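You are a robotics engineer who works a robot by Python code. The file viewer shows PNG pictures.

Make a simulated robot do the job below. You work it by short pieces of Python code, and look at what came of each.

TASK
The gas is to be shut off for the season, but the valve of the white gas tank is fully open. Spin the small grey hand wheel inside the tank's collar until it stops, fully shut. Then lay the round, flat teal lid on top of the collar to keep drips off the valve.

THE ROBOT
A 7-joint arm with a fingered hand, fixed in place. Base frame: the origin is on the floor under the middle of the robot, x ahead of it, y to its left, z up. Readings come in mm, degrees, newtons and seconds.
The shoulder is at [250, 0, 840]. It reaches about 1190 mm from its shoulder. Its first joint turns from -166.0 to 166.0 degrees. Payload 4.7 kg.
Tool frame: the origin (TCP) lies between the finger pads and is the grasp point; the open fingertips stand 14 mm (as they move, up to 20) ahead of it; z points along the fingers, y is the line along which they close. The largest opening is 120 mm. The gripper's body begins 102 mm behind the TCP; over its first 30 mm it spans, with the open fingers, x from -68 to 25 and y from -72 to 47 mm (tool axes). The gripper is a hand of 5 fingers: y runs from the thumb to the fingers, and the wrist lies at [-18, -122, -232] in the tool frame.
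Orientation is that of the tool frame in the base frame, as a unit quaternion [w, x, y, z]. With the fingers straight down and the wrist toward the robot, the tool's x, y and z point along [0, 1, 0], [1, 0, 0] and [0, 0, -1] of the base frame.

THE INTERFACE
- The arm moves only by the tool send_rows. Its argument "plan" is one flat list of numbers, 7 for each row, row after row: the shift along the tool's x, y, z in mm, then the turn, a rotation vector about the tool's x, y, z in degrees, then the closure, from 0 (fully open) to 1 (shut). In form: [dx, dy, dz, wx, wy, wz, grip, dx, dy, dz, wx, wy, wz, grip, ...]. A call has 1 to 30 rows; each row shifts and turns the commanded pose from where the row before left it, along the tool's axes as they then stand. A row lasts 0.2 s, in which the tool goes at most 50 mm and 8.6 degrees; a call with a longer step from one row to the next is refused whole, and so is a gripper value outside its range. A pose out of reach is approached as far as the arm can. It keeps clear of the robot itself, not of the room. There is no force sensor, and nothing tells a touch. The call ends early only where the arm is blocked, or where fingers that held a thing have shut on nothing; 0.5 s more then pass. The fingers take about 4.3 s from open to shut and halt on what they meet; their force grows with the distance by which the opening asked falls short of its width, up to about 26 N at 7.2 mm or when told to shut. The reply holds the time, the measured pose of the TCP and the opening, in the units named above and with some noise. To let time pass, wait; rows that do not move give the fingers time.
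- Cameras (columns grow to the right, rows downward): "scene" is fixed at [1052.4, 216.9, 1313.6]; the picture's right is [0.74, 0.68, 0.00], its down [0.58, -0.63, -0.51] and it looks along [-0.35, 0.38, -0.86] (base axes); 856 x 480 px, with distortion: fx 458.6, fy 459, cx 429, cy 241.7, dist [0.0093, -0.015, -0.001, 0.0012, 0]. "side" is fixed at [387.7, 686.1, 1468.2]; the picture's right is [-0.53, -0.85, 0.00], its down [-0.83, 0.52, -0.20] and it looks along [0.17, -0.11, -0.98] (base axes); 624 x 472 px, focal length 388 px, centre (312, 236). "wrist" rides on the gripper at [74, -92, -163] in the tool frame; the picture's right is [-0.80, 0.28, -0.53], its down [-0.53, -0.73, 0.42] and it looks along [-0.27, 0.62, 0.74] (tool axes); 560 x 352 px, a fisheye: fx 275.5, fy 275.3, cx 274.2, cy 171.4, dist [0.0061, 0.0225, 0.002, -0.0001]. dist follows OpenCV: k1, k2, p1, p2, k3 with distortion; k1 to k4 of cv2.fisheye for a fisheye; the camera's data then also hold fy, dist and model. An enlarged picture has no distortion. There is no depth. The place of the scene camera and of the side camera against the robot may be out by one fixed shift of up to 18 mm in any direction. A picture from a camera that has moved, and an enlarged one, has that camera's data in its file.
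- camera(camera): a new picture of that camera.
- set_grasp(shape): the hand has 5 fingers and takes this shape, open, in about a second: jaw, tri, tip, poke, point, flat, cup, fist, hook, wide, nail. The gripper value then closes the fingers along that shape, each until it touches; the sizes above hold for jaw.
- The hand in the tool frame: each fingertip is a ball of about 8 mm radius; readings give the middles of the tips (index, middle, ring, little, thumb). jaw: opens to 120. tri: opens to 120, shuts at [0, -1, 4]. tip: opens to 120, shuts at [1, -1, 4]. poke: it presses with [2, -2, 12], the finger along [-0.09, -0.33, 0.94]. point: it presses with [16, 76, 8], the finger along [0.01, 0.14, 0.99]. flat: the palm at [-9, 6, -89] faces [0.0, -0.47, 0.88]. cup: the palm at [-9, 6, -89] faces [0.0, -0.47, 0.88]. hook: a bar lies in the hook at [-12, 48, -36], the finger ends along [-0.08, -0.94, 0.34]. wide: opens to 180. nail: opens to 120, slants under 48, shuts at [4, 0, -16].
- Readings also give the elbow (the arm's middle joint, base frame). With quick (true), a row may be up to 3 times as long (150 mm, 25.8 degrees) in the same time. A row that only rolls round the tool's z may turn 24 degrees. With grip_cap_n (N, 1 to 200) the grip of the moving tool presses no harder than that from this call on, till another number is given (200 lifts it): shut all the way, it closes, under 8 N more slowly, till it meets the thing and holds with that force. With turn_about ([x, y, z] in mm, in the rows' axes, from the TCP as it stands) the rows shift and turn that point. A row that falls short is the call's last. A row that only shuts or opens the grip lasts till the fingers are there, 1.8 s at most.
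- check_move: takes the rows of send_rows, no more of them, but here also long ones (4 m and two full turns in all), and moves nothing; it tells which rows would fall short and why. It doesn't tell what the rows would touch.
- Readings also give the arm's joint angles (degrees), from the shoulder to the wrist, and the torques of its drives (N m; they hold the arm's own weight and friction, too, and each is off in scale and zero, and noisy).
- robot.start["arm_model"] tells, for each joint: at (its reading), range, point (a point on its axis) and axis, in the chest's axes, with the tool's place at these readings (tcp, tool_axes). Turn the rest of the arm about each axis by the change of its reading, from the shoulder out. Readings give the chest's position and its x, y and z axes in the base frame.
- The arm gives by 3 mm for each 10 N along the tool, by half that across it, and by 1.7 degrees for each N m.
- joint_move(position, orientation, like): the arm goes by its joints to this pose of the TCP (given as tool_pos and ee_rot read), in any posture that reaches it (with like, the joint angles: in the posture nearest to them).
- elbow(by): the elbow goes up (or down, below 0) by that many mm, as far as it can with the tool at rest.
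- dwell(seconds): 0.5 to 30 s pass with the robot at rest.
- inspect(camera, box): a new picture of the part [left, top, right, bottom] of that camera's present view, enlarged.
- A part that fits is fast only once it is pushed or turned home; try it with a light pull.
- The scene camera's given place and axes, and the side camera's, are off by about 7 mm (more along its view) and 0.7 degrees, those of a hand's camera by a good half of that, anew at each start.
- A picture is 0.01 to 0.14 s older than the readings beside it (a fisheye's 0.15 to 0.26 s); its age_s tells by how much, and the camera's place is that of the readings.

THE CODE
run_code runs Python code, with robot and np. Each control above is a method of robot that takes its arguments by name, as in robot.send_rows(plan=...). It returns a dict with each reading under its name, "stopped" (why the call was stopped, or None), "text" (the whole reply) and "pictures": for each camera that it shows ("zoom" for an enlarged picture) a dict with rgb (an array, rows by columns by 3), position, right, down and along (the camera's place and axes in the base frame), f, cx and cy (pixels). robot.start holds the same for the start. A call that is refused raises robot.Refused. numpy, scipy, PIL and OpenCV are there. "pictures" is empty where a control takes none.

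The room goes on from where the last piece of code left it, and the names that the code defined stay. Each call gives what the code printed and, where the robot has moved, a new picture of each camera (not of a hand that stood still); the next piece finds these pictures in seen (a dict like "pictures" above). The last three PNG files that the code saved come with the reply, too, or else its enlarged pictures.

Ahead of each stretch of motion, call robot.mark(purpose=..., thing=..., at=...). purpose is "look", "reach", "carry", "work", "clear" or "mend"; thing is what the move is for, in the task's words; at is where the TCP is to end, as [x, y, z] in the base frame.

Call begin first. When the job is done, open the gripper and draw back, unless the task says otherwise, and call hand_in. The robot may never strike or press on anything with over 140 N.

Request:
begin()

```text
The code runs in /workdir/runs/start0.
t: 0.0
tool_pos: [195.3, 573.5, 673.8]
ee_rot: [0.0, 0.707, 0.707, 0.001]
gripper_width: 119.7
shape: jaw
fingertips: [[7.2, 68.4, 4.3], [-12.4, 68.0, 5.7], [-32.6, 69.2, 0.0], [-50.8, 66.4, -21.9], [0.2, -68.5, 2.9]]
joint angles: [-107.8, 16.0, 30.4, 93.7, -41.3, 60.3, 135.3]
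joint torques: [-1.62, -32.65, -21.64, -10.37, -0.74, 1.62, 0.36]
elbow: [166.2, 261.3, 1209.6]
chest position: [249.7, 0.4, 839.3]
chest axes: [[1.0, 0.0, -0.0001], [0.0, 1.0, -0.0002], [0.0001, 0.0002, 1.0]]
at 0 s; pictures: scene, wrist, side
```

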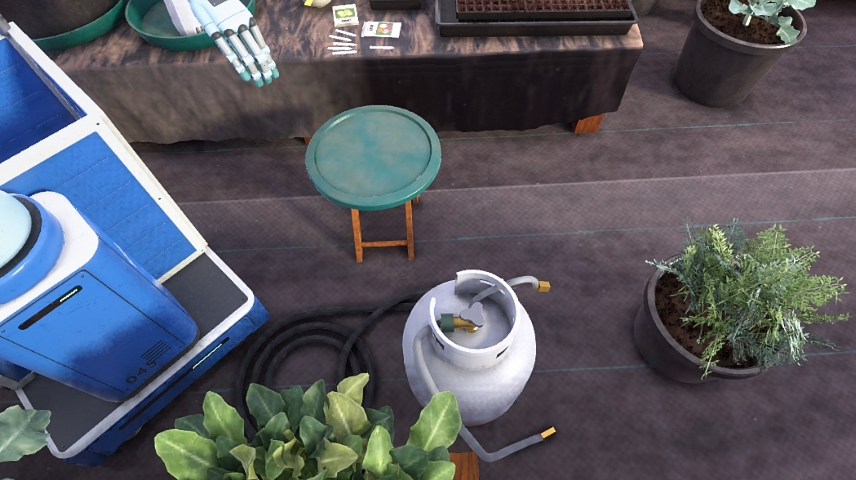

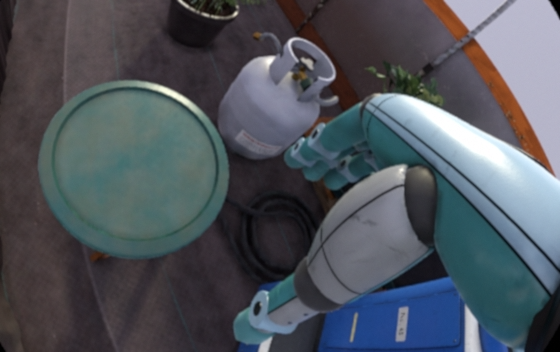

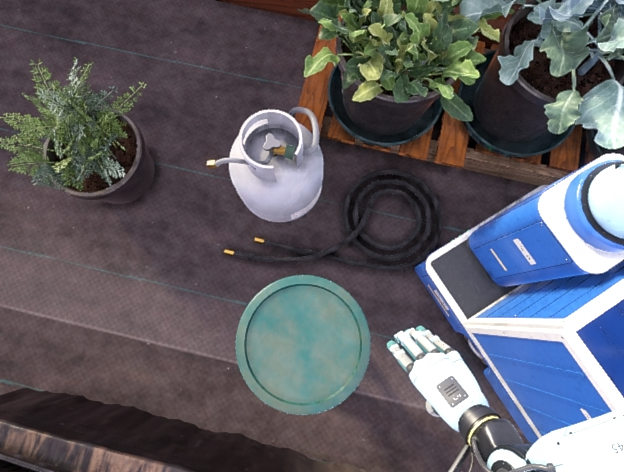

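```python
from PIL import Image
import cv2, json
print(robot.start.keys())
for k,v in robot.start['pictures'].items():
    print(k,{a:b for a,b in v.items() if a!='rgb'})
print(robot.start['arm_model'])
Z={}
def zoom(cam,box,name):
    r=robot.inspect(camera=cam,box=box)
    p=r['pictures']['zoom']
    Z[name]=p
    Image.fromarray(p['rgb']).save(name+'.png')
    print(name,p['rgb'].shape,{a:b for a,b in p.items() if a!='rgb'})
    return p
zoom('scene',[410,255,560,385],'sc_tank')
zoom('side',[220,95,330,200],'si_tank')
zoom('wrist',[240,20,360,120],'wr_tank')
```

```text
dict_keys(['stopped', 'text', 't', 'tool_pos', 'ee_rot', 'gripper_width', 'shape', 'fingertips', 'joint angles', 'joint torques', 'elbow', 'chest position', 'chest axes', 'pictures', 'arm_model'])
scene {'position': array([1052.4,  216.9, 1313.6]), 'right': array([0.7358, 0.6772, 0.    ]), 'down': array([ 0.5806, -0.6309, -0.5146]), 'along': array([-0.3485,  0.3786, -0.8574]), 'f': 458.6, 'cx': 429.0, 'cy': 241.7, 'fy': 459.0, 'dist': array([ 0.0093, -0.015 , -0.001 ,  0.0012,  0.    ]), 'model': 'radial', 'age_s': 0.06}
wrist {'position': array([103.3, 648.3, 837.1]), 'right': array([ 0.278 , -0.8048,  0.5244]), 'down': array([-0.7327, -0.5307, -0.426 ]), 'along': array([ 0.6212, -0.2658, -0.7372]), 'f': 275.5, 'cx': 274.2, 'cy': 171.4, 'fy': 275.3, 'dist': array([ 0.0061,  0.0225,  0.002 , -0.0001]), 'model': 'fisheye', 'age_s': 0.192}
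side {'position': array([ 387.7,  686.1, 1468.2]), 'right': array([-0.5261, -0.8504,  0.    ]), 'down': array([-0.8324,  0.515 , -0.2049]), 'along': array([ 0.1743, -0.1078, -0.9788]), 'f': 387.6, 'cx': 312.0, 'cy': 236.0, 'age_s': 0.041}
{'at': [-107.77, 16.02, 30.43, 93.66, -41.27, 60.33, 135.35], 'range': [[-164.0, 164.0], [-84.0, 118.0], [-26.0, 95.0], [2.0, 147.0], [-164.0, 164.0], [-115.0, 115.0], [-172.0, 172.0]], 'point': [[0.0, -0.1, -159.9], [-0.1, -0.1, 0.1], [-20.6, 63.9, 234.4], [-83.5, 260.0, 371.6], [-120.5, 375.6, 292.7], [-178.0, 555.2, 67.1], [-135.9, 555.2, 11.2]], 'axis': [[0.0001, 0.0002, -1.0], [-0.9523, -0.3052, -0.0001], [-0.9523, -0.3052, -0.0001], [-0.9523, -0.3052, -0.0001], [-0.1957, 0.6108, -0.7672], [-0.5613, -0.7113, -0.4231], [0.6019, 0.0001, -0.7986]], 'slides': [False, False, False, False, False, False, False], 'tcp': [-55.6, 573.1, -165.1], 'tool_axes': [[0.0, 1.0, 0.0001], [1.0, 0.0, 0.0001], [0.0001, 0.0001, -1.0]]}
sc_tank (479, 856, 3) {'position': array([1052.4,  216.9, 1313.6]), 'right': array([0.7358, 0.6772, 0.    ]), 'down': array([ 0.5806, -0.6309, -0.5146]), 'along': array([-0.3485,  0.3786, -0.8574]), 'f': 1690.8, 'cx': 222.0, 'cy': -49.1, 'age_s': 0.06}
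si_tank (472, 624, 3) {'position': array([ 387.7,  686.1, 1468.2]), 'right': array([-0.5261, -0.8504,  0.    ]), 'down': array([-0.8324,  0.515 , -0.2049]), 'along': array([ 0.1743, -0.1078, -0.9788]), 'f': 1742.5, 'cx': 478.3, 'cy': 633.8, 'age_s': 0.041}
wr_tank (560, 560, 3) {'position': array([103.3, 648.3, 837.1]), 'right': array([ 0.278 , -0.8048,  0.5244]), 'down': array([-0.7327, -0.5307, -0.426 ]), 'along': array([ 0.6212, -0.2658, -0.7372]), 'f': 1128.4, 'cx': 156.0, 'cy': 743.1, 'age_s': 0.192}
at 0 s; pictures: sc_tank.png, si_tank.png, wr_tank.png
```

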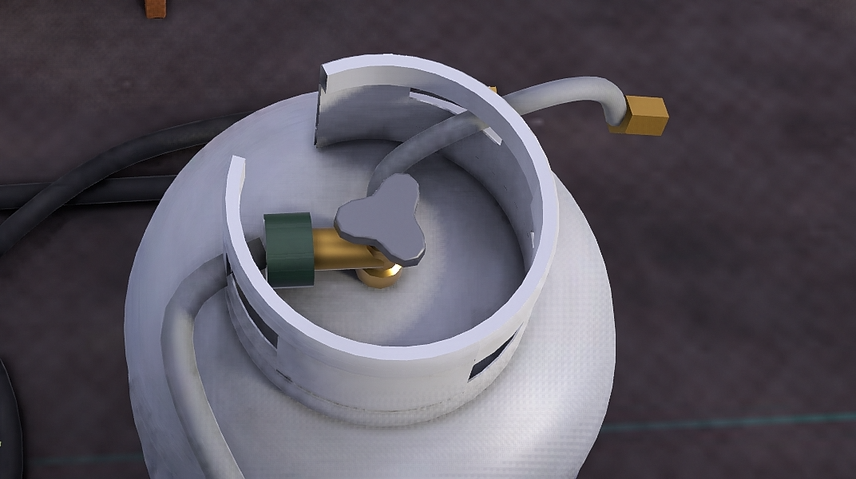

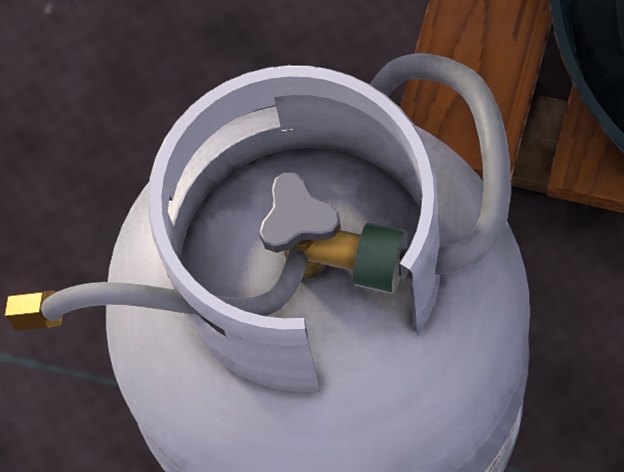

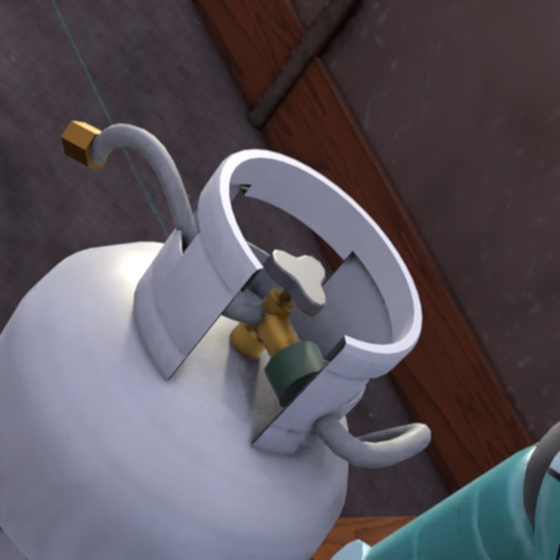

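```python
zoom('scene',[290,90,460,275],'sc_lid')
zoom('side',[220,265,390,425],'si_lid')
zoom('wrist',[25,65,245,280],'wr_lid')
```

```text
sc_lid (479, 856, 3) {'position': array([1052.4,  216.9, 1313.6]), 'right': array([0.7358, 0.6772, 0.    ]), 'down': array([ 0.5806, -0.6309, -0.5146]), 'along': array([-0.3485,  0.3786, -0.8574]), 'f': 1190.3, 'cx': 568.2, 'cy': 392.6, 'age_s': 0.06}
si_lid (472, 624, 3) {'position': array([ 387.7,  686.1, 1468.2]), 'right': array([-0.5261, -0.8504,  0.    ]), 'down': array([-0.8324,  0.515 , -0.2049]), 'along': array([ 0.1743, -0.1078, -0.9788]), 'f': 1143.5, 'cx': 332.6, 'cy': -85.5, 'age_s': 0.041}
wr_lid (560, 560, 3) {'position': array([103.3, 648.3, 837.1]), 'right': array([ 0.278 , -0.8048,  0.5244]), 'down': array([-0.7327, -0.5307, -0.426 ]), 'along': array([ 0.6212, -0.2658, -0.7372]), 'f': 464.0, 'cx': 609.1, 'cy': 276.7, 'age_s': 0.192}
at 0 s; pictures: sc_lid.png, si_lid.png, wr_lid.png
```

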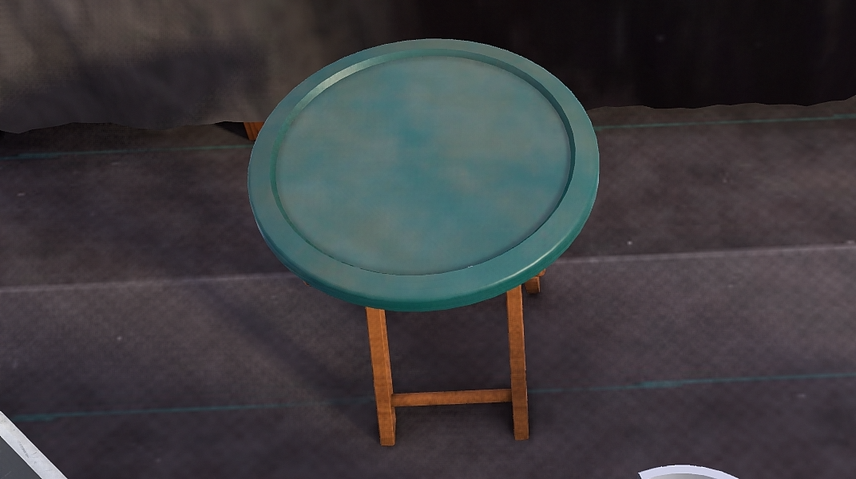

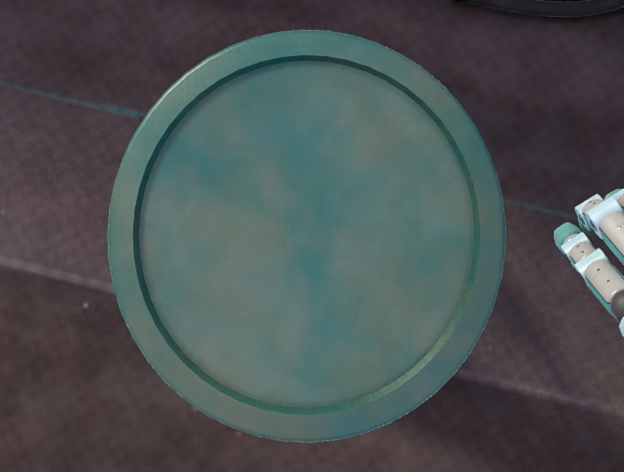

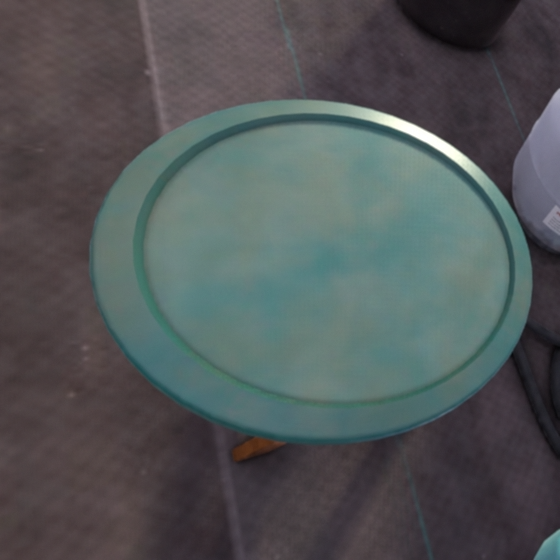

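```python
from scipy.optimize import least_squares
from scipy.spatial.transform import Rotation as Rot
def ray(p,u,v):
    d=p['right']*(u-p['cx'])/p['f']+p['down']*(v-p['cy'])/p.get('fy',p['f'])+p['along']
    return np.array(p['position'],float),d/np.linalg.norm(d)
def tri(*obs):
    A=np.zeros((3,3));b=np.zeros(3);rs=[]
    for p,u,v in obs:
        o,d=ray(p,u,v);M=np.eye(3)-np.outer(d,d);A+=M;b+=M@o;rs.append((o,M))
    x=np.linalg.solve(A,b)
    return x.round(1),[round(float(np.linalg.norm(M@(x-o))),1) for o,M in rs]
def onz(p,u,v,z):
    o,d=ray(p,u,v);return o+d*(z-o[2])/d[2]
def proj(p,X):
    X=np.atleast_2d(X)-p['position']
    x=X@p['right'];y=X@p['down'];z=X@p['along']
    return np.stack([p['cx']+p['f']*x/z,p['cy']+p.get('fy',p['f'])*y/z],1)
a,b,c=Z['sc_tank'],Z['si_tank'],Z['wr_tank']
print('wheel',tri((a,386,218),(b,296,212),(c,301,276)),tri((a,386,218),(b,296,212)))
print('end1 (inner top)',tri((a,328,75),(b,304,318),(c,263,266)))
print('end1 (outer top)',tri((a,322,65),(b,305,329),(c,252,273)))
print('end2 (inner top)',tri((a,245,158),(b,401,263),(c,345,336)))
print('end2 (outer top)',tri((a,232,155),(b,411,269),(c,346,345)))
print('end1 bottom',tri((a,315,146),(b,319,392),(c,169,378)))
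zoom('scene',[450,295,495,335],'sc_wh')
zoom('side',[252,125,292,160],'si_wh')
zoom('wrist',[280,45,325,90],'wr_wh')
```

```text
wheel (array([873.2, 530.9, 439.5]), [9.5, 8.7, 3.1]) (array([873.5, 532.8, 433.3]), [8.7, 8.7])
end1 (inner top) (array([799.2, 565.5, 465.5]), [9.6, 9.2, 3.8])
end1 (outer top) (array([792.5, 568.9, 461.9]), [9.3, 8.1, 3.0])
end2 (inner top) (array([798.5, 496.1, 464.9]), [10.2, 8.8, 4.5])
end2 (outer top) (array([792. , 492.9, 464.2]), [10.2, 8.6, 4.4])
end1 bottom (array([793.2, 569. , 357.6]), [9.6, 10.2, 5.2])
sc_wh (479, 856, 3) {'position': array([1052.4,  216.9, 1313.6]), 'right': array([0.7358, 0.6772, 0.    ]), 'down': array([ 0.5806, -0.6309, -0.5146]), 'along': array([-0.3485,  0.3786, -0.8574]), 'f': 5497.0, 'cx': -93.3, 'cy': -638.6, 'age_s': 0.06}
si_wh (472, 624, 3) {'position': array([ 387.7,  686.1, 1468.2]), 'right': array([-0.5261, -0.8504,  0.    ]), 'down': array([-0.8324,  0.515 , -0.2049]), 'along': array([ 0.1743, -0.1078, -0.9788]), 'f': 5227.4, 'cx': 851.4, 'cy': 1496.9, 'age_s': 0.041}
wr_wh (560, 560, 3) {'position': array([103.3, 648.3, 837.1]), 'right': array([ 0.278 , -0.8048,  0.5244]), 'down': array([-0.7327, -0.5307, -0.426 ]), 'along': array([ 0.6212, -0.2658, -0.7372]), 'f': 2089.1, 'cx': 48.1, 'cy': 1118.8, 'age_s': 0.192}
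at 0 s; pictures: sc_wh.png, si_wh.png, wr_wh.png
```

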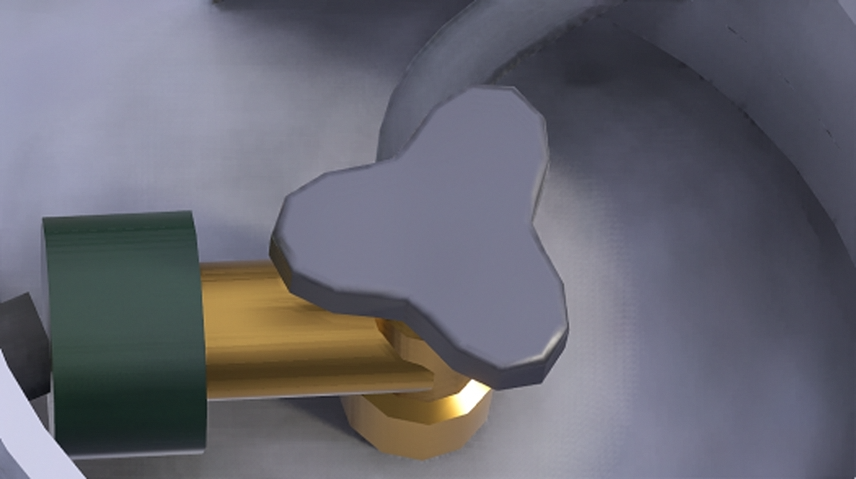

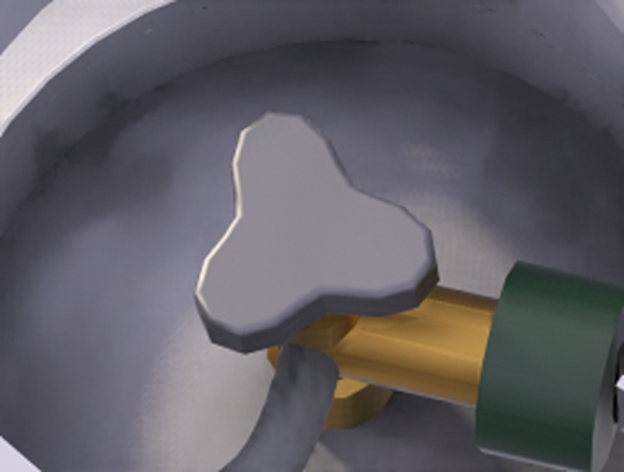

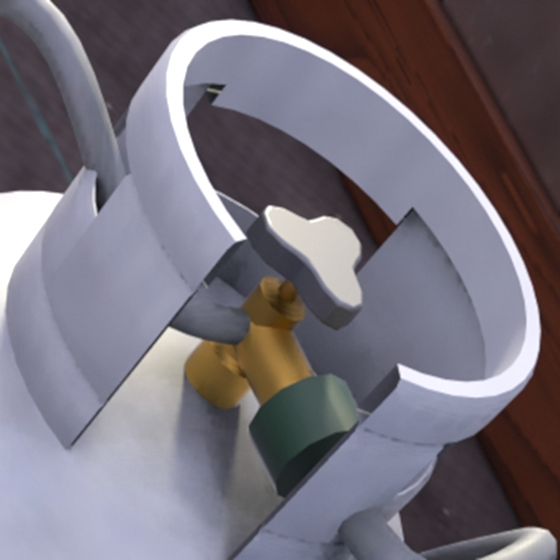

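```python
zoom('scene',[195,10,305,100],'sc_hand')
zoom('side',[375,310,495,430],'si_hand')
def Rq(q): return Rot.from_quat([q[1],q[2],q[3],q[0]]).as_matrix()
s=robot.start
R0=Rq(s['ee_rot']);P0=np.array(s['tool_pos'])
tips=np.array(s['fingertips'])@R0.T+P0
print(tips)
print(proj(Z['sc_hand'],tips));print(proj(Z['si_hand'],tips))
for n in ['sc_hand','si_hand']:
    im=Z[n]['rgb'].copy()
    for u,v in proj(Z[n],tips): cv2.circle(im,(int(round(u)),int(round(v))),3,(255,0,0),-1)
    Image.fromarray(im).save(n+'.png')
Image.fromarray(s['pictures']['wrist']['rgb']).resize((1120,704),Image.LANCZOS).save('w.png')
```

```text
sc_hand (479, 856, 3) {'position': array([1052.4,  216.9, 1313.6]), 'right': array([0.7358, 0.6772, 0.    ]), 'down': array([ 0.5806, -0.6309, -0.5146]), 'along': array([-0.3485,  0.3786, -0.8574]), 'f': 2446.5, 'cx': 1382.8, 'cy': 1232.7, 'age_s': 0.06}
si_hand (472, 624, 3) {'position': array([ 387.7,  686.1, 1468.2]), 'right': array([-0.5261, -0.8504,  0.    ]), 'down': array([-0.8324,  0.515 , -0.2049]), 'along': array([ 0.1743, -0.1078, -0.9788]), 'f': 1524.7, 'cx': -171.8, 'cy': -291.1, 'age_s': 0.041}
[[263.70600641 580.70600641 669.60693919]
 [263.30800661 561.10800661 668.17865347]
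 [264.49996339 540.89996339 673.85176798]
 [261.66900847 522.66900847 695.72202123]
 [126.80417016 573.70417016 670.80340052]]
[[535.94107343 329.82236754]
 [495.97568372 356.95704759]
 [450.72017411 372.20205535]
 [387.43470576 345.44952314]
 [317.11260492 185.68667577]]
[[134.28212475 129.03855222]
 [166.12917101 108.54017965]
 [200.23086958  85.36060453]
 [244.56133417  71.99150704]
 [303.3613758  367.38784973]]
at 0 s; pictures: sc_hand.png, si_hand.png, w.png
```

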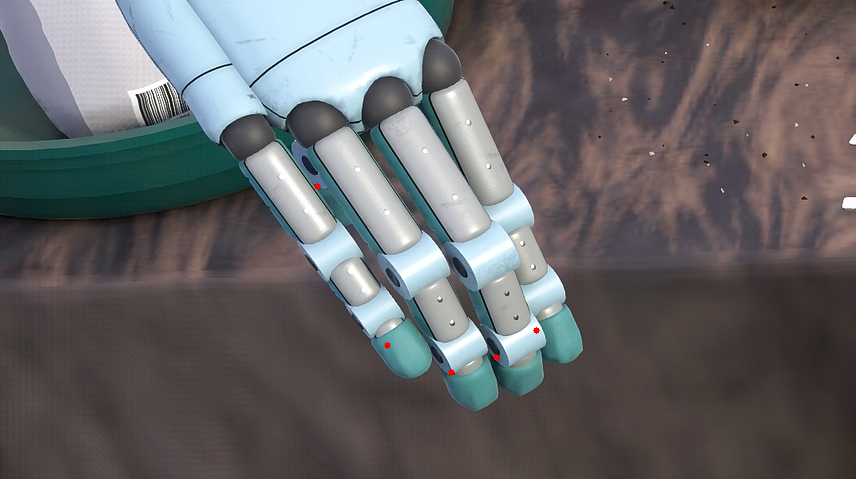

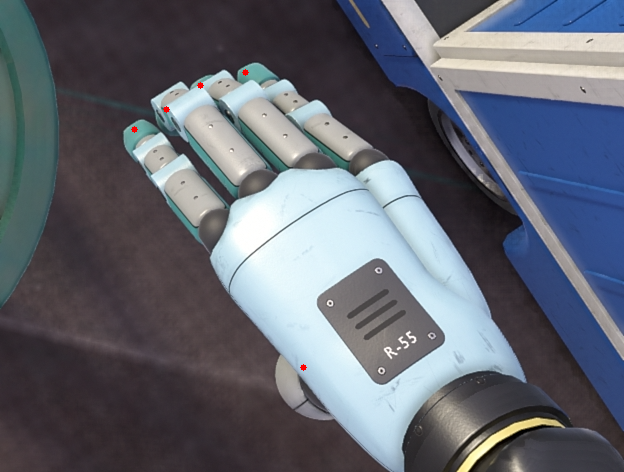

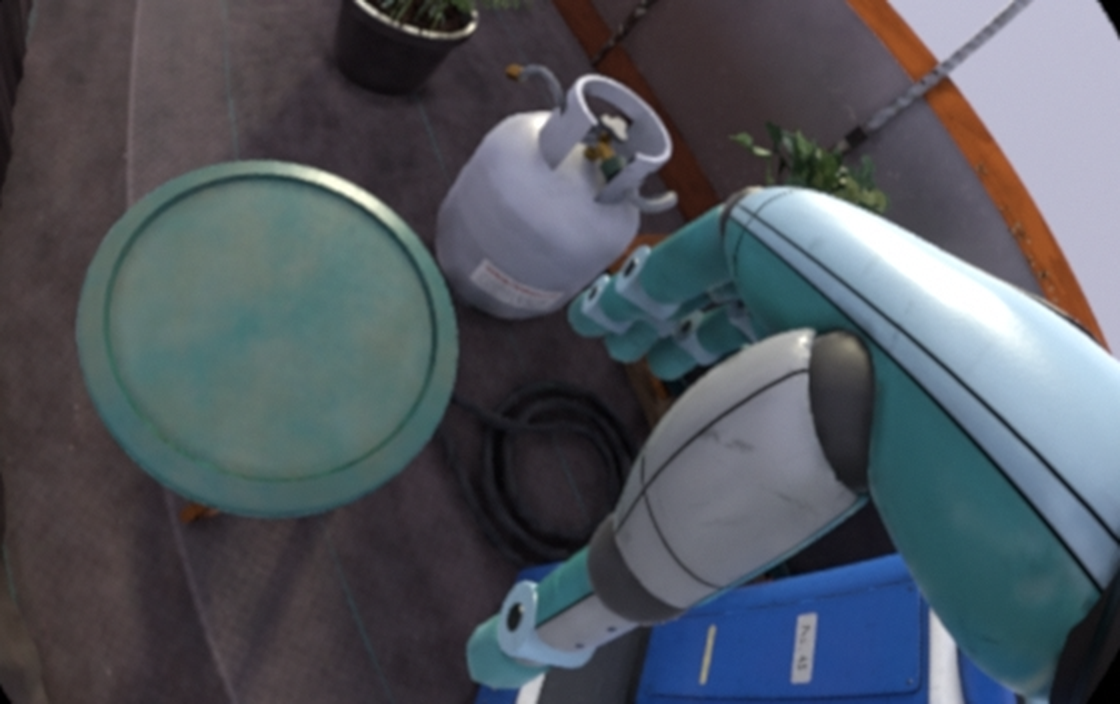

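```python
def crop(name,box,scale,out,pts=None,grid=20):
    im=Image.fromarray(Z[name]['rgb']).crop(box)
    im=np.array(im.resize((int(im.width*scale),int(im.height*scale)),Image.BICUBIC))
    if pts is not None:
        for u,v in pts: cv2.circle(im,(int(round((u+.5-box[0])*scale)),int(round((v+.5-box[1])*scale))),2,(255,0,0),-1)
    Image.fromarray(im).save(out)
def corr(p,e):
    q=dict(p);Rm=Rot.from_rotvec(np.radians(e[3:6])).as_matrix()
    q['position']=np.array(p['position'])+e[:3]
    for k in ['right','down','along']: q[k]=Rm@p[k]
    return q
camof=lambda n:{'sc':0,'si':1,'wr':2}[n[:2]]
feat={
'wheel':[('sc_wh',446,226),('si_wh',304,233),('wr_wh',319,257)],
'e1i':[('sc_tank',328,75),('si_tank',304,318),('wr_wh',247,238)],
'e1o':[('sc_tank',322,65),('si_tank',305,329),('wr_wh',233,243)],
'e2i':[('sc_tank',245,158),('si_tank',401,263),('wr_wh',398,364)],
'e2o':[('sc_tank',232,155),('si_tank',411,269),('wr_wh',400,379)],
'e1b':[('sc_tank',315,146),('si_tank',319,392),('wr_wh',72,448)],
}
known=[('sc_hand',tips[0],563,345),('sc_hand',tips[1],521,376),('sc_hand',tips[2],475,390),('sc_hand',tips[3],410,358),
('si_hand',tips[0],138,133),('si_hand',tips[2],205,89),('si_hand',tips[3],251,75)]
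names=list(feat)
def res(x):
    E=x[:18].reshape(3,6);sh=x[18:21];X=x[21:].reshape(-1,3);r=[]
    def C(n):
        e=E[camof(n)].copy()
        if camof(n)<2:e[:3]+=sh
        return corr(Z[n],e)
    for i,k in enumerate(names):
        for n,u,v in feat[k]:
            r+=list((proj(C(n),X[i])[0]-[u,v])/Z[n]['f']*1000/0.8)
    for n,P,u,v in known:
        r+=list((proj(C(n),P)[0]-[u,v])/Z[n]['f']*1000/2.5)
    r+=list(E[:2,:3].ravel()/6)+list(E[:2,3:].ravel()/0.5)+list(E[2,:3]/3)+list(E[2,3:]/0.3)+list(sh/8)
    return np.array(r)
x0=np.concatenate([np.zeros(21)]+[tri(*[(Z[n],u,v) for n,u,v in feat[k]])[0] for k in names])
so=least_squares(res,x0);print(so.cost)
E=so.x[:18].reshape(3,6).copy();E[:2,:3]+=so.x[18:21];print(E.round(2))
sd=np.sqrt(np.diag(np.linalg.inv(so.jac.T@so.jac)))
for i,k in enumerate(names):print(k,so.x[21+3*i:24+3*i].round(1),sd[21+3*i:24+3*i].round(1))
C=lambda n:corr(Z[n],E[camof(n)])
W=so.x[21:24]
for n,pts in [('sc_wh',[(474,87),(513,88),(543,123),(547,160),(531,222),(562,283),(566,325),(545,358),(501,367),(463,350),(410,298),(335,287),(296,267),(275,232),(287,197),(326,173),(398,158),(438,108)]),
 ('si_wh',[(270,113),(300,116),(326,141),(352,186),(404,207),(428,232),(433,263),(415,288),(380,296),(321,292),(276,324),(243,334),(213,322),(198,293),(206,261),(240,217),(236,162),(245,130)])]:
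    for u,v in pts:
        d=onz(C(n),u,v,W[2])-W
        print((round(np.hypot(*d[:2]),1),round(np.degrees(np.arctan2(d[1],d[0])))),end=' ')
    print()
```

```text
8.11272576249973
[[-8.37 -4.14 -3.89 -0.1   0.48 -0.24]
 [-3.88  3.34 -2.71 -0.16 -0.42  0.28]
 [-1.67  0.43 -0.34  0.12  0.07  0.16]]
wheel [867.2 531.2 442.3] [4.6 3.1 5.1]
e1i [793.6 565.4 468.3] [4.  2.8 4.6]
e1o [787.1 568.6 467.2] [4.  2.8 4.6]
e2i [793.2 496.6 468.2] [4.  2.8 4.6]
e2o [786.7 493.6 467.8] [3.9 2.8 4.6]
e1b [787.4 568.5 360.9] [4.1 3.  5.3]
(np.float64(26.8), 119) (np.float64(29.0), 106) (np.float64(26.3), 90) (np.float64(22.0), 77) (np.float64(14.7), 48) (np.float64(21.4), 16) (np.float64(25.8), 1) (np.float64(27.5), -13) (np.float64(25.6), -29) (np.float64(21.4), -42) (np.float64(13.6), -75) (np.float64(21.3), -109) (np.float64(26.0), -123) (np.float64(28.5), -137) (np.float64(26.9), -151) (np.float64(22.1), -166) (np.float64(14.9), 161) (np.float64(22.2), 132) 
(np.float64(29.8), -16) (np.float64(28.1), -28) (np.float64(22.7), -42) (np.float64(15.5), -71) (np.float64(22.2), -103) (np.float64(26.2), -118) (np.float64(27.9), -133) (np.float64(26.2), -147) (np.float64(21.0), -160) (np.float64(12.8), 166) (np.float64(20.3), 133) (np.float64(25.0), 119) (np.float64(26.7), 104) (np.float64(25.4), 88) (np.float64(21.2), 73) (np.float64(14.5), 39) (np.float64(22.9), 9) (np.float64(28.1), -4)
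at 0 s; pictures: none, as the robot has not moved
```

```python
def circfit(obs,z0,fixz=False):
    def r(x):
        out=[]
        for p,pts in obs:
            for u,v in pts:
                P=onz(p,u,v,z0 if fixz else x[2]);out.append(np.hypot(P[0]-x[0],P[1]-x[1])-x[3])
        return np.array(out)
    P=np.array([onz(obs[0][0],u,v,z0) for u,v in obs[0][1]])
    s=least_squares(r,[*P.mean(0)[:2],z0,100]);return s.x.round(1),np.abs(s.fun).max().round(1)
print('collar in',circfit([(C('sc_tank'),[(328,75),(390,65),(470,88),(530,150),(543,210),(520,285),(460,332),(390,347),(310,325),(252,260),(240,200)]),
(C('si_tank'),[(304,318),(240,311),(180,262),(161,195),(180,130),(230,90),(295,78),(370,102),(412,155),(421,205),(401,263)])],468))
print('lid inner top',circfit([(C('sc_lid'),[(425,48),(330,75),(281,130),(271,180),(300,238),(360,269),(420,274),(500,256),(560,205),(576,150),(550,95),(490,57)]),
(C('si_lid'),[(307,55),(220,77),(155,145),(134,235),(160,328),(225,392),(307,414),(400,389),(460,322),(481,235),(455,142),(390,77)]),
(C('wr_lid'),[(300,113),(200,140),(145,200),(134,255),(165,330),(240,386),(340,405),(440,384),(500,330),(516,270),(480,190),(400,131)])],450))
print('lid outer',circfit([(C('si_lid'),[(307,29),(200,62),(130,140),(108,235),(135,340),(210,418),(307,443),(410,415),(482,335),(506,235),(480,132),(400,52)]),
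(C('wr_lid'),[(290,99),(180,127),(110,190),(89,260),(130,355),(220,424),(330,444),(440,415),(510,350),(532,275),(495,185),(400,118)])],450))
for n,u,v in [('sc_lid',388,445),('sc_lid',522,439),('sc_lid',534,293),('wr_lid',236,459)]:
    print(n,onz(C(n),u,v,0).round())
am=robot.start['arm_model']
q0=np.array(am['at']);AX=np.array(am['axis']);PT=np.array(am['point']);RG=np.array(am['range']);CH=np.array([250,0,840.])
def fk(q,allp=False):
    R=np.eye(3);t=np.zeros(3);ps=[];axs=[]
    for i in range(7):
        ps.append(R@PT[i]+t+CH);axs.append(R@AX[i])
        Ri=Rot.from_rotvec(AX[i]/np.linalg.norm(AX[i])*np.radians(q[i]-q0[i])).as_matrix()
        t=t+R@(PT[i]-Ri@PT[i]);R=R@Ri
    P=R@np.array(am['tcp'])+t+CH;Rt=R@np.array(am['tool_axes']).T
    return (P,Rt,np.array(ps),np.array(axs)) if allp else (P,Rt)
def ik(P,R,qi,w=0.02):
    def r(q):
        p,Rr=fk(q);return np.concatenate([p-P,np.degrees(Rot.from_matrix(Rr@R.T).as_rotvec())*5,(q-qi)*w])
    s=least_squares(r,np.clip(qi,RG[:,0]+.1,RG[:,1]-.1),bounds=(RG[:,0],RG[:,1]));return s.x,np.linalg.norm(s.fun[:6])
def Rdown(az):
    a=np.radians(az);y=np.array([np.cos(a),np.sin(a),0]);z=np.array([0,0,-1.]);return np.stack([np.cross(y,z),y,z],1)
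q=q0.copy()
T=np.array([867,531,440.])
for f in np.linspace(0,1,10): q,e=ik(P0+(T-P0)*f,Rdown(0),q)
qa=q.copy()
for sg in (1,-1):
    q=qa.copy()
    for az in range(0,sg*380,sg*20):
        q,e=ik(T,Rdown(az),q);print(az,q.round(),round(e,1))
        if e>3:break
zoom('scene',[335,180,440,270],'sc_stool')
```

```text
collar in (array([867.1, 531.7, 468. ,  81.1]), np.float64(2.4))
lid inner top (array([346.5, 742.6, 373.8, 160.5]), np.float64(6.3))
lid outer (array([345.3, 742.9, 370.6, 185.8]), np.float64(4.0))
sc_lid [386. 584.   0.]
sc_lid [505. 703.   0.]
sc_lid [361. 878.   0.]
wr_lid [170. 760.   0.]
0 [-46.  50.  29.  67. -76.  27. 114.] 0.0
20 [-43.  44.  38.  64. -93.  14. 112.] 0.0
40 [ -39.   39.   50.   54. -102.   -0.  102.] 0.0
60 [ -36.   40.   51.   49. -109.  -15.   90.] 0.0
80 [ -34.   45.   47.   46. -118.  -30.   82.] 0.0
100 [ -32.   51.   42.   40. -127.  -44.   74.] 0.0
120 [ -32.   60.   34.   34. -136.  -60.   66.] 0.0
140 [ -33.   70.   25.   26. -143.  -75.   58.] 0.0
160 [ -34.   83.   12.   18. -151.  -90.   48.] 0.0
180 [ -37.  100.  -10.   15. -158. -103.   36.] 7.7
0 [-46.  50.  29.  67. -76.  27. 114.] 0.0
-20 [-48.  54.  25.  63. -61.  40. 117.] 0.0
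-40 [-49.  60.  20.  56. -48.  54. 122.] 0.0
-60 [-49.  68.  15.  48. -38.  68. 130.] 0.0
-80 [-48.  77.   9.  38. -28.  83. 139.] 0.0
-100 [-47.  89.  -1.  24. -20.  98. 149.] 0.0
-120 [-44. 100. -10.  15. -10. 108. 164.] 11.1
sc_stool (479, 856, 3) {'position': array([1052.4,  216.9, 1313.6]), 'right': array([0.7358, 0.6772, 0.    ]), 'down': array([ 0.5806, -0.6309, -0.5146]), 'along': array([-0.3485,  0.3786, -0.8574]), 'f': 2444.2, 'cx': 649.2, 'cy': 328.2, 'age_s': 0.06}
at 0 s; pictures: sc_stool.png
```

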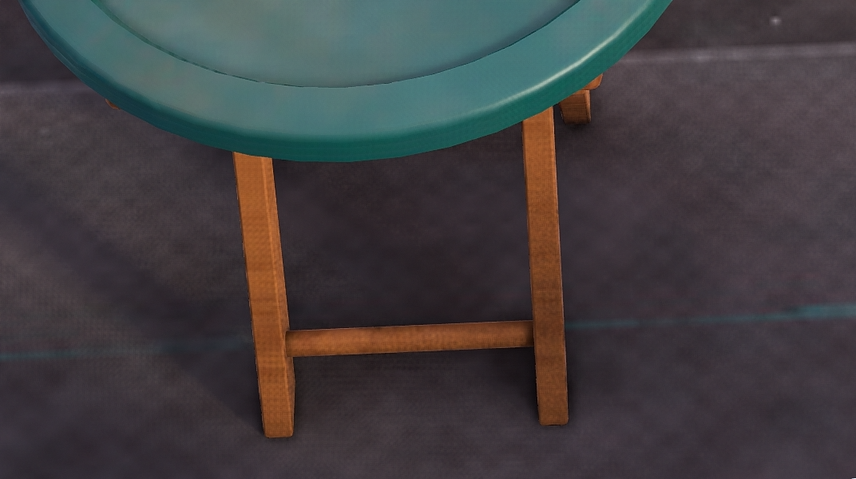

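```python
print('green face centre(valve side)',tri((C('sc_wh'),199,332),(C('si_wh'),500,357)))
print('green mid',tri((C('sc_wh'),124,335),(C('si_wh'),555,367),(C('wr_wh'),305,430)))
print('green dia',241/5497*np.linalg.norm(np.array([830,495,400])-C('sc_wh')['position']))
# wheel thickness
for ang in (-15,105,-135):
    P=W+28*np.array([np.cos(np.radians(ang)),np.sin(np.radians(ang)),0])
    print(ang,[ (n,proj(C(n),np.array([P,P-[0,0,10]])).round().tolist()) for n in ('sc_wh','si_wh','wr_wh')])
print('brass end',tri((C('sc_tank'),645,115),(C('si_tank'),28,309),(C('wr_tank'),82,143)))
print('hose top',tri((C('sc_tank'),595,88),(C('si_tank'),80,296),(C('wr_tank'),125,138)))
print('hose2',tri((C('si_tank'),430,66),(C('wr_tank'),418,436)))
Z['sc_0']=robot.start['pictures']['scene'];Z['si_0']=robot.start['pictures']['side']
print('leaf',tri((C('sc_0'),455,392),(C('si_0'),303,12)),tri((C('sc_0'),369,374),(C('si_0'),305,76)))
cur={'P':P0.copy(),'R':R0.copy()}
def row(Pa,Ra,Pb,Rb,g):
    return [*(Ra.T@(Pb-Pa)),*np.degrees(Rot.from_matrix(Ra.T@Rb).as_rotvec()),g]
Pa=np.array([867,531,560.])
pl=row(P0,R0,Pa,Rdown(105),0.4)+[0,0,115,0,0,0,.4]+[0,0,0,0,0,100,.4]+[0,0,0,0,0,95,.4]+[0,0,0,0,0,-120,.4]+[0,0,0,0,0,-120,.4]+[0,0,0,0,0,120,.4]*2
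print(robot.check_move(plan=[float(x) for x in pl])['text'])
```

```text
green face centre(valve side) (array([839.4, 502.6, 402.3]), [0.0, 0.0])
green mid (array([830.8, 494.8, 402.6]), [1.6, 1.1, 2.5])
green dia 42.800345015679596
-15 [('sc_wh', [[542.0, 363.0], [537.0, 385.0]]), ('si_wh', [[269.0, 121.0], [275.0, 143.0]]), ('wr_wh', [[347.0, 235.0], [332.0, 253.0]])]
105 [('sc_wh', [[512.0, 93.0], [507.0, 117.0]]), ('si_wh', [[210.0, 327.0], [216.0, 348.0]]), ('wr_wh', [[260.0, 219.0], [244.0, 238.0]])]
-135 [('sc_wh', [[278.0, 238.0], [275.0, 260.0]]), ('si_wh', [[432.0, 267.0], [436.0, 287.0]]), ('wr_wh', [[349.0, 314.0], [333.0, 333.0]])]
brass end (array([928.4, 708.7, 382.5]), [0.6, 1.6, 1.2])
hose top (array([900.4, 680.3, 421.7]), [2.5, 6.0, 4.1])
hose2 (array([954.6, 368.2, 354. ]), [12.5, 12.5])
leaf (array([976.1, 342.4, 709.5]), [8.7, 8.7]) (array([872.9, 341.5, 609.7]), [60.5, 60.5])
every row is in reach
fingertips at the last pose, as now bent (base frame): [[873.0, 462.0, 441.0], [853.0, 462.0, 440.0], [833.0, 461.0, 445.0], [815.0, 463.0, 467.0], [866.0, 599.0, 442.0]]
at 0 s; pictures: scene, wrist, side
```

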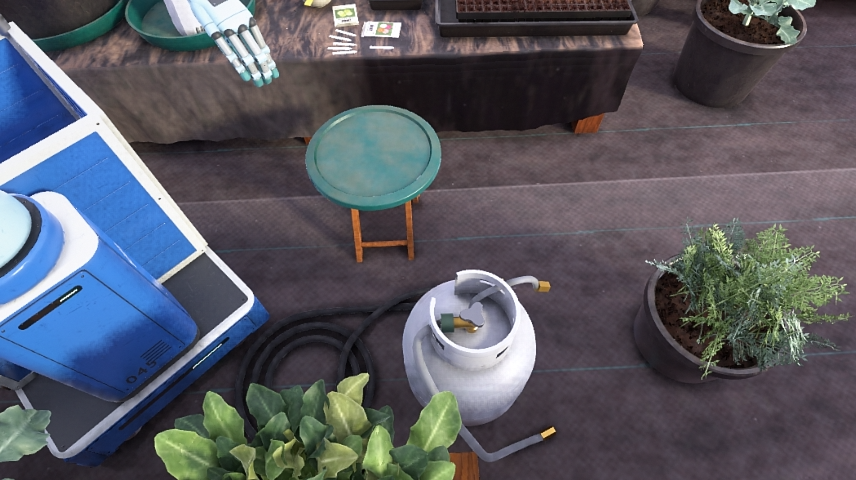

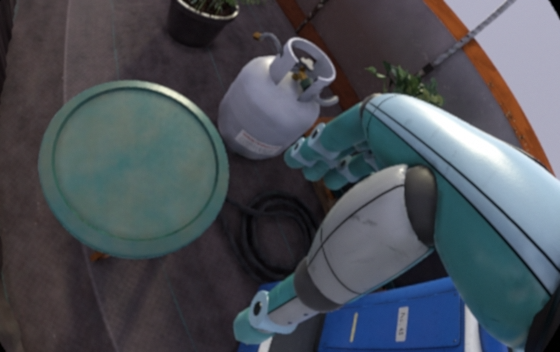

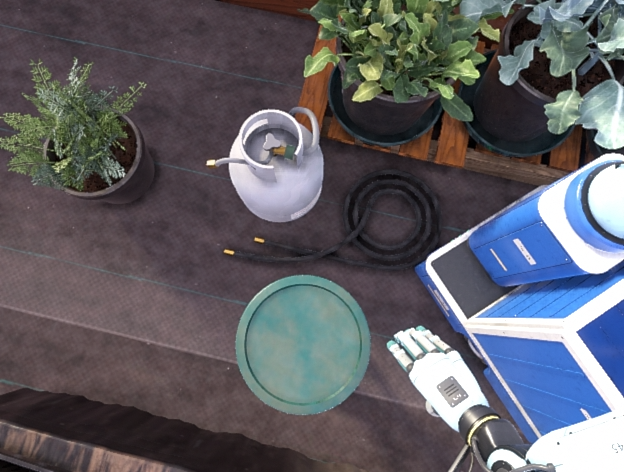

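```python
zoom('scene',[140,350,500,480],'sc_pl')
zoom('side',[290,0,510,150],'si_pl')
zoom('wrist',[340,40,460,130],'wr_pl')
```

```text
sc_pl (479, 856, 3) {'position': array([1052.4,  216.9, 1313.6]), 'right': array([0.7358, 0.6772, 0.    ]), 'down': array([ 0.5806, -0.6309, -0.5146]), 'along': array([-0.3485,  0.3786, -0.8574]), 'f': 1087.1, 'cx': 687.9, 'cy': -101.1, 'age_s': 0.06}
si_pl (472, 624, 3) {'position': array([ 387.7,  686.1, 1468.2]), 'right': array([-0.5261, -0.8504,  0.    ]), 'down': array([-0.8324,  0.515 , -0.2049]), 'along': array([ 0.1743, -0.1078, -0.9788]), 'f': 1099.5, 'cx': 62.4, 'cy': 669.4, 'age_s': 0.041}
wr_pl (560, 560, 3) {'position': array([103.3, 648.3, 837.1]), 'right': array([ 0.278 , -0.8048,  0.5244]), 'down': array([-0.7327, -0.5307, -0.426 ]), 'along': array([ 0.6212, -0.2658, -0.7372]), 'f': 903.2, 'cx': -221.6, 'cy': 626.0, 'age_s': 0.192}
at 0 s; pictures: sc_pl.png, si_pl.png, wr_pl.png
```

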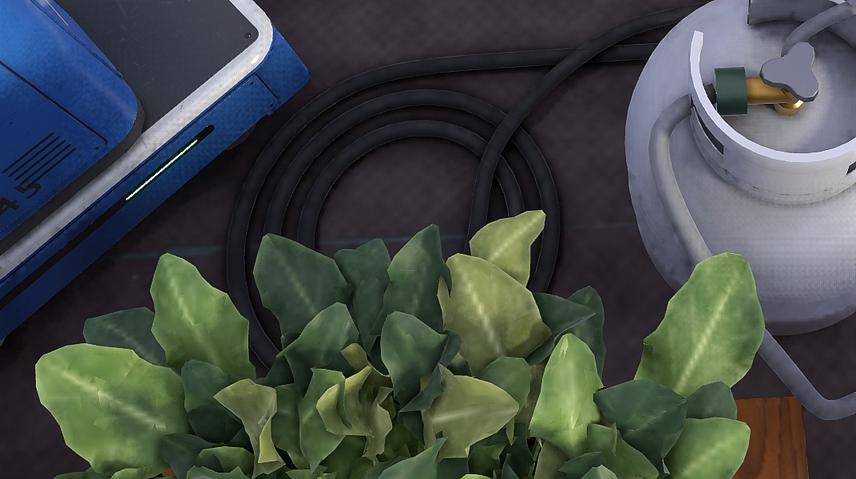

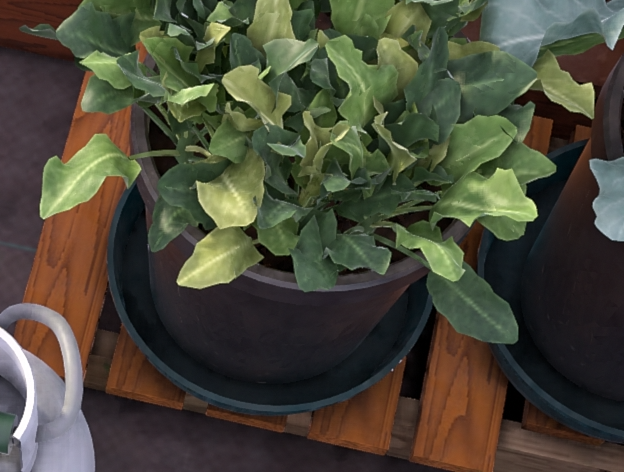

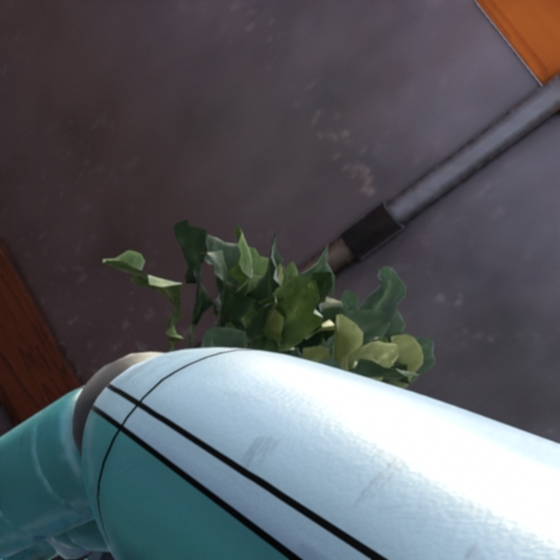

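```python
L=[tri((C('sc_pl'),740,254),(C('si_pl'),42,217),(C('wr_pl'),103,262)),tri((C('sc_pl'),543,211),(C('si_pl'),178,283)),tri((C('sc_pl'),435,225),(C('si_pl'),310,291)),tri((C('sc_pl'),452,256),(C('si_pl'),230,228)),tri((C('sc_pl'),266,235),(C('si_pl'),385,273)),tri((C('sc_pl'),165,254),(C('si_pl'),458,281))]
for l in L:print(l)
q=qa.copy()
for az in (20,40,60,80,105,120,135,150):
    q,e=ik(T,Rdown(az),q);p=fk(q,True)[2];print(az,'elbow',p[3].round(),'wrist',p[5].round())
```

```text
(array([945.5, 368.8, 524.5]), [2.1, 3.2, 2.1])
(array([819.9, 296.1, 528.2]), [0.2, 0.2])
(array([757.2, 219. , 535.4]), [23.1, 23.1])
(array([815.6, 237.6, 575.4]), [9.2, 9.2])
(array([708.6, 154.8, 578.2]), [1.0, 1.0])
(array([668.5, 102.3, 576.3]), [0.8, 0.8])
20 elbow [ 555.  283. 1007.] wrist [758. 472. 672.]
40 elbow [557. 252. 992.] wrist [785. 439. 672.]
60 elbow [573. 235. 979.] wrist [821. 416. 672.]
80 elbow [594. 229. 963.] wrist [863. 407. 672.]
105 elbow [620. 232. 930.] wrist [916. 417. 672.]
120 elbow [632. 239. 904.] wrist [944. 434. 672.]
135 elbow [641. 250. 872.] wrist [966. 457. 672.]
150 elbow [646. 263. 835.] wrist [982. 485. 672.]
at 0 s; pictures: none, as the robot has not moved
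```

```python
LOG=[]
def show(r):
    R=Rq(r['ee_rot']);az=np.degrees(np.arctan2(R[1,1],R[0,1]))
    print('t',r['t'],'stop',r['stopped'],'pos',r['tool_pos'],'az %.1f'%az,'z',R[:,2].round(3),'w',r['gripper_width']);print(' tips',r['fingertips']);print(' q',r['joint angles'],'tau',r['joint torques'])
def send(poses,gs,**kw):
    pl=[];Pa,Ra=cur['P'],cur['R']
    if np.isscalar(gs):gs=[gs]*len(poses)
    for (P,R),g in zip(poses,gs):
        pl+=row(Pa,Ra,P,R,g);Pa,Ra=P,R
    r=robot.send_rows(plan=[float(x) for x in pl],**kw)
    cur['P'],cur['R'],cur['g']=np.array(Pa,float),Ra,gs[-1];LOG.append(r);show(r)
    if r['stopped']:print(r['text'])
    return r
def prof(n,ramp=0.25):
    t=(np.arange(n)+.5)/n;v=np.minimum(1,np.minimum(t,1-t)/ramp+0.15);s=np.cumsum(v);return s/s[-1]
def line(P,R,step=40,ast=7,frm=None):
    Pa,Ra=frm if frm is not None else (cur['P'],cur['R']);P=np.array(P,float)
    rv=Rot.from_matrix(Ra.T@R).as_rotvec();n=1
    while np.diff(np.r_[0,prof(n)]).max()*max(np.linalg.norm(P-Pa)/step,np.degrees(np.linalg.norm(rv))/ast)>1:n+=1
    return [(Pa+(P-Pa)*s,Ra@Rot.from_rotvec(rv*s).as_matrix()) for s in prof(n)]
G=lambda w:1-w/120
R1=Rdown(105);P1=W+R1@np.array([3,0,0])+[0,0,70]
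robot.mark(purpose='reach',thing='grey hand wheel',at=[float(x) for x in P1])
show(robot.set_grasp(shape='tri'))
ps=line(P1,R1,step=44)
n=len(ps);ss=prof(n)
ps=[(P+np.array([0,0,1.])*130*(s**2-s**5),R) for (P,R),s in zip(ps,ss)]
r=send(ps,[G(120-48*min(1,1.3*s)) for s in ss])
```

```text
t 0.9 stop None pos [195.3, 573.5, 673.9] az -0.0 z [ 0.001  0.001 -1.   ] w 118.4
 tips [[10.1, 68.4, 4.0], [-10.6, 68.5, 4.9], [-30.5, -7.4, -64.4], [-43.2, -11.5, -65.1], [0.2, -69.2, 1.6]]
 q [-107.8, 16.0, 30.4, 93.6, -41.3, 60.4, 135.4] tau [-1.25, -32.03, -22.43, -9.47, -0.88, 1.49, 0.41]
t 5.5 stop None pos [864.5, 529.8, 513.8] az 104.8 z [-0.002  0.002 -1.   ] w 72.8
 tips [[10.3, 43.6, 4.9], [-10.6, 45.1, 4.9], [-30.1, -8.9, -66.1], [-43.9, -9.7, -73.5], [-0.3, -44.4, 4.7]]
 q [-32.1, 42.2, 53.4, 28.8, -134.1, -53.3, 79.6] tau [-0.62, -44.9, -26.27, -13.15, 1.34, 0.24, 0.35]
at 6 s; pictures: scene, wrist, side
```

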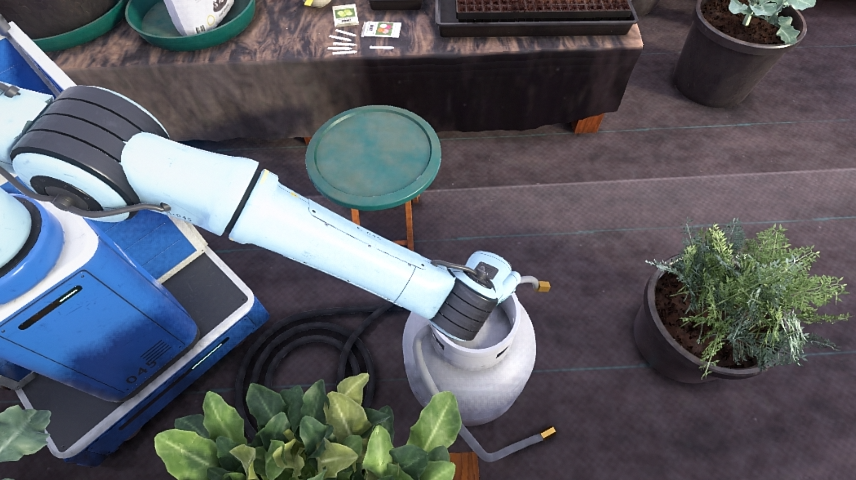

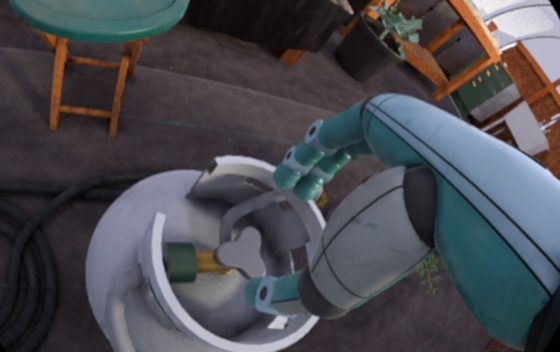

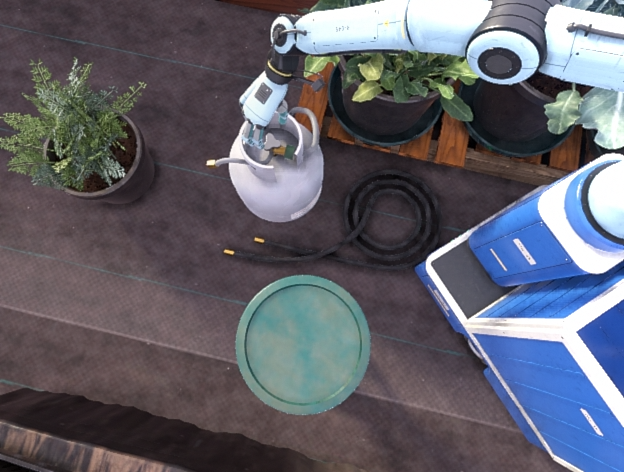

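```python
POSE={}
def wz(box,name):
    r=robot.inspect(camera='wrist',box=box);p=r['pictures']['zoom'];Z[name]=p
    Image.fromarray(p['rgb']).save(name+'.png');print(name,p['rgb'].shape,{a:b for a,b in p.items() if a!='rgb'});return p
wz([140,130,340,330],'wr_a')
wz([0,0,200,145],'wr_stool')
zoom('side',[225,85,315,185],'si_a')
r_a=r
```

```text
wr_a (560, 560, 3) {'position': array([815.8, 422.1, 676.3]), 'right': array([0.7065, 0.4763, 0.5234]), 'down': array([ 0.7012, -0.5711, -0.4267]), 'along': array([ 0.0956,  0.6685, -0.7376]), 'f': 643.2, 'cx': 383.8, 'cy': 105.6, 'age_s': 0.206}
wr_stool (560, 560, 3) {'position': array([815.8, 422.1, 676.3]), 'right': array([0.7065, 0.4763, 0.5234]), 'down': array([ 0.7012, -0.5711, -0.4267]), 'along': array([ 0.0956,  0.6685, -0.7376]), 'f': 273.7, 'cx': 586.8, 'cy': 586.8, 'age_s': 0.206}
si_a (472, 624, 3) {'position': array([ 387.7,  686.1, 1468.2]), 'right': array([-0.5261, -0.8504,  0.    ]), 'down': array([-0.8324,  0.515 , -0.2049]), 'along': array([ 0.1743, -0.1078, -0.9788]), 'f': 1829.6, 'cx': 510.2, 'cy': 712.7, 'age_s': 0.089}
at 6 s; pictures: wr_a.png, wr_stool.png, si_a.png
```

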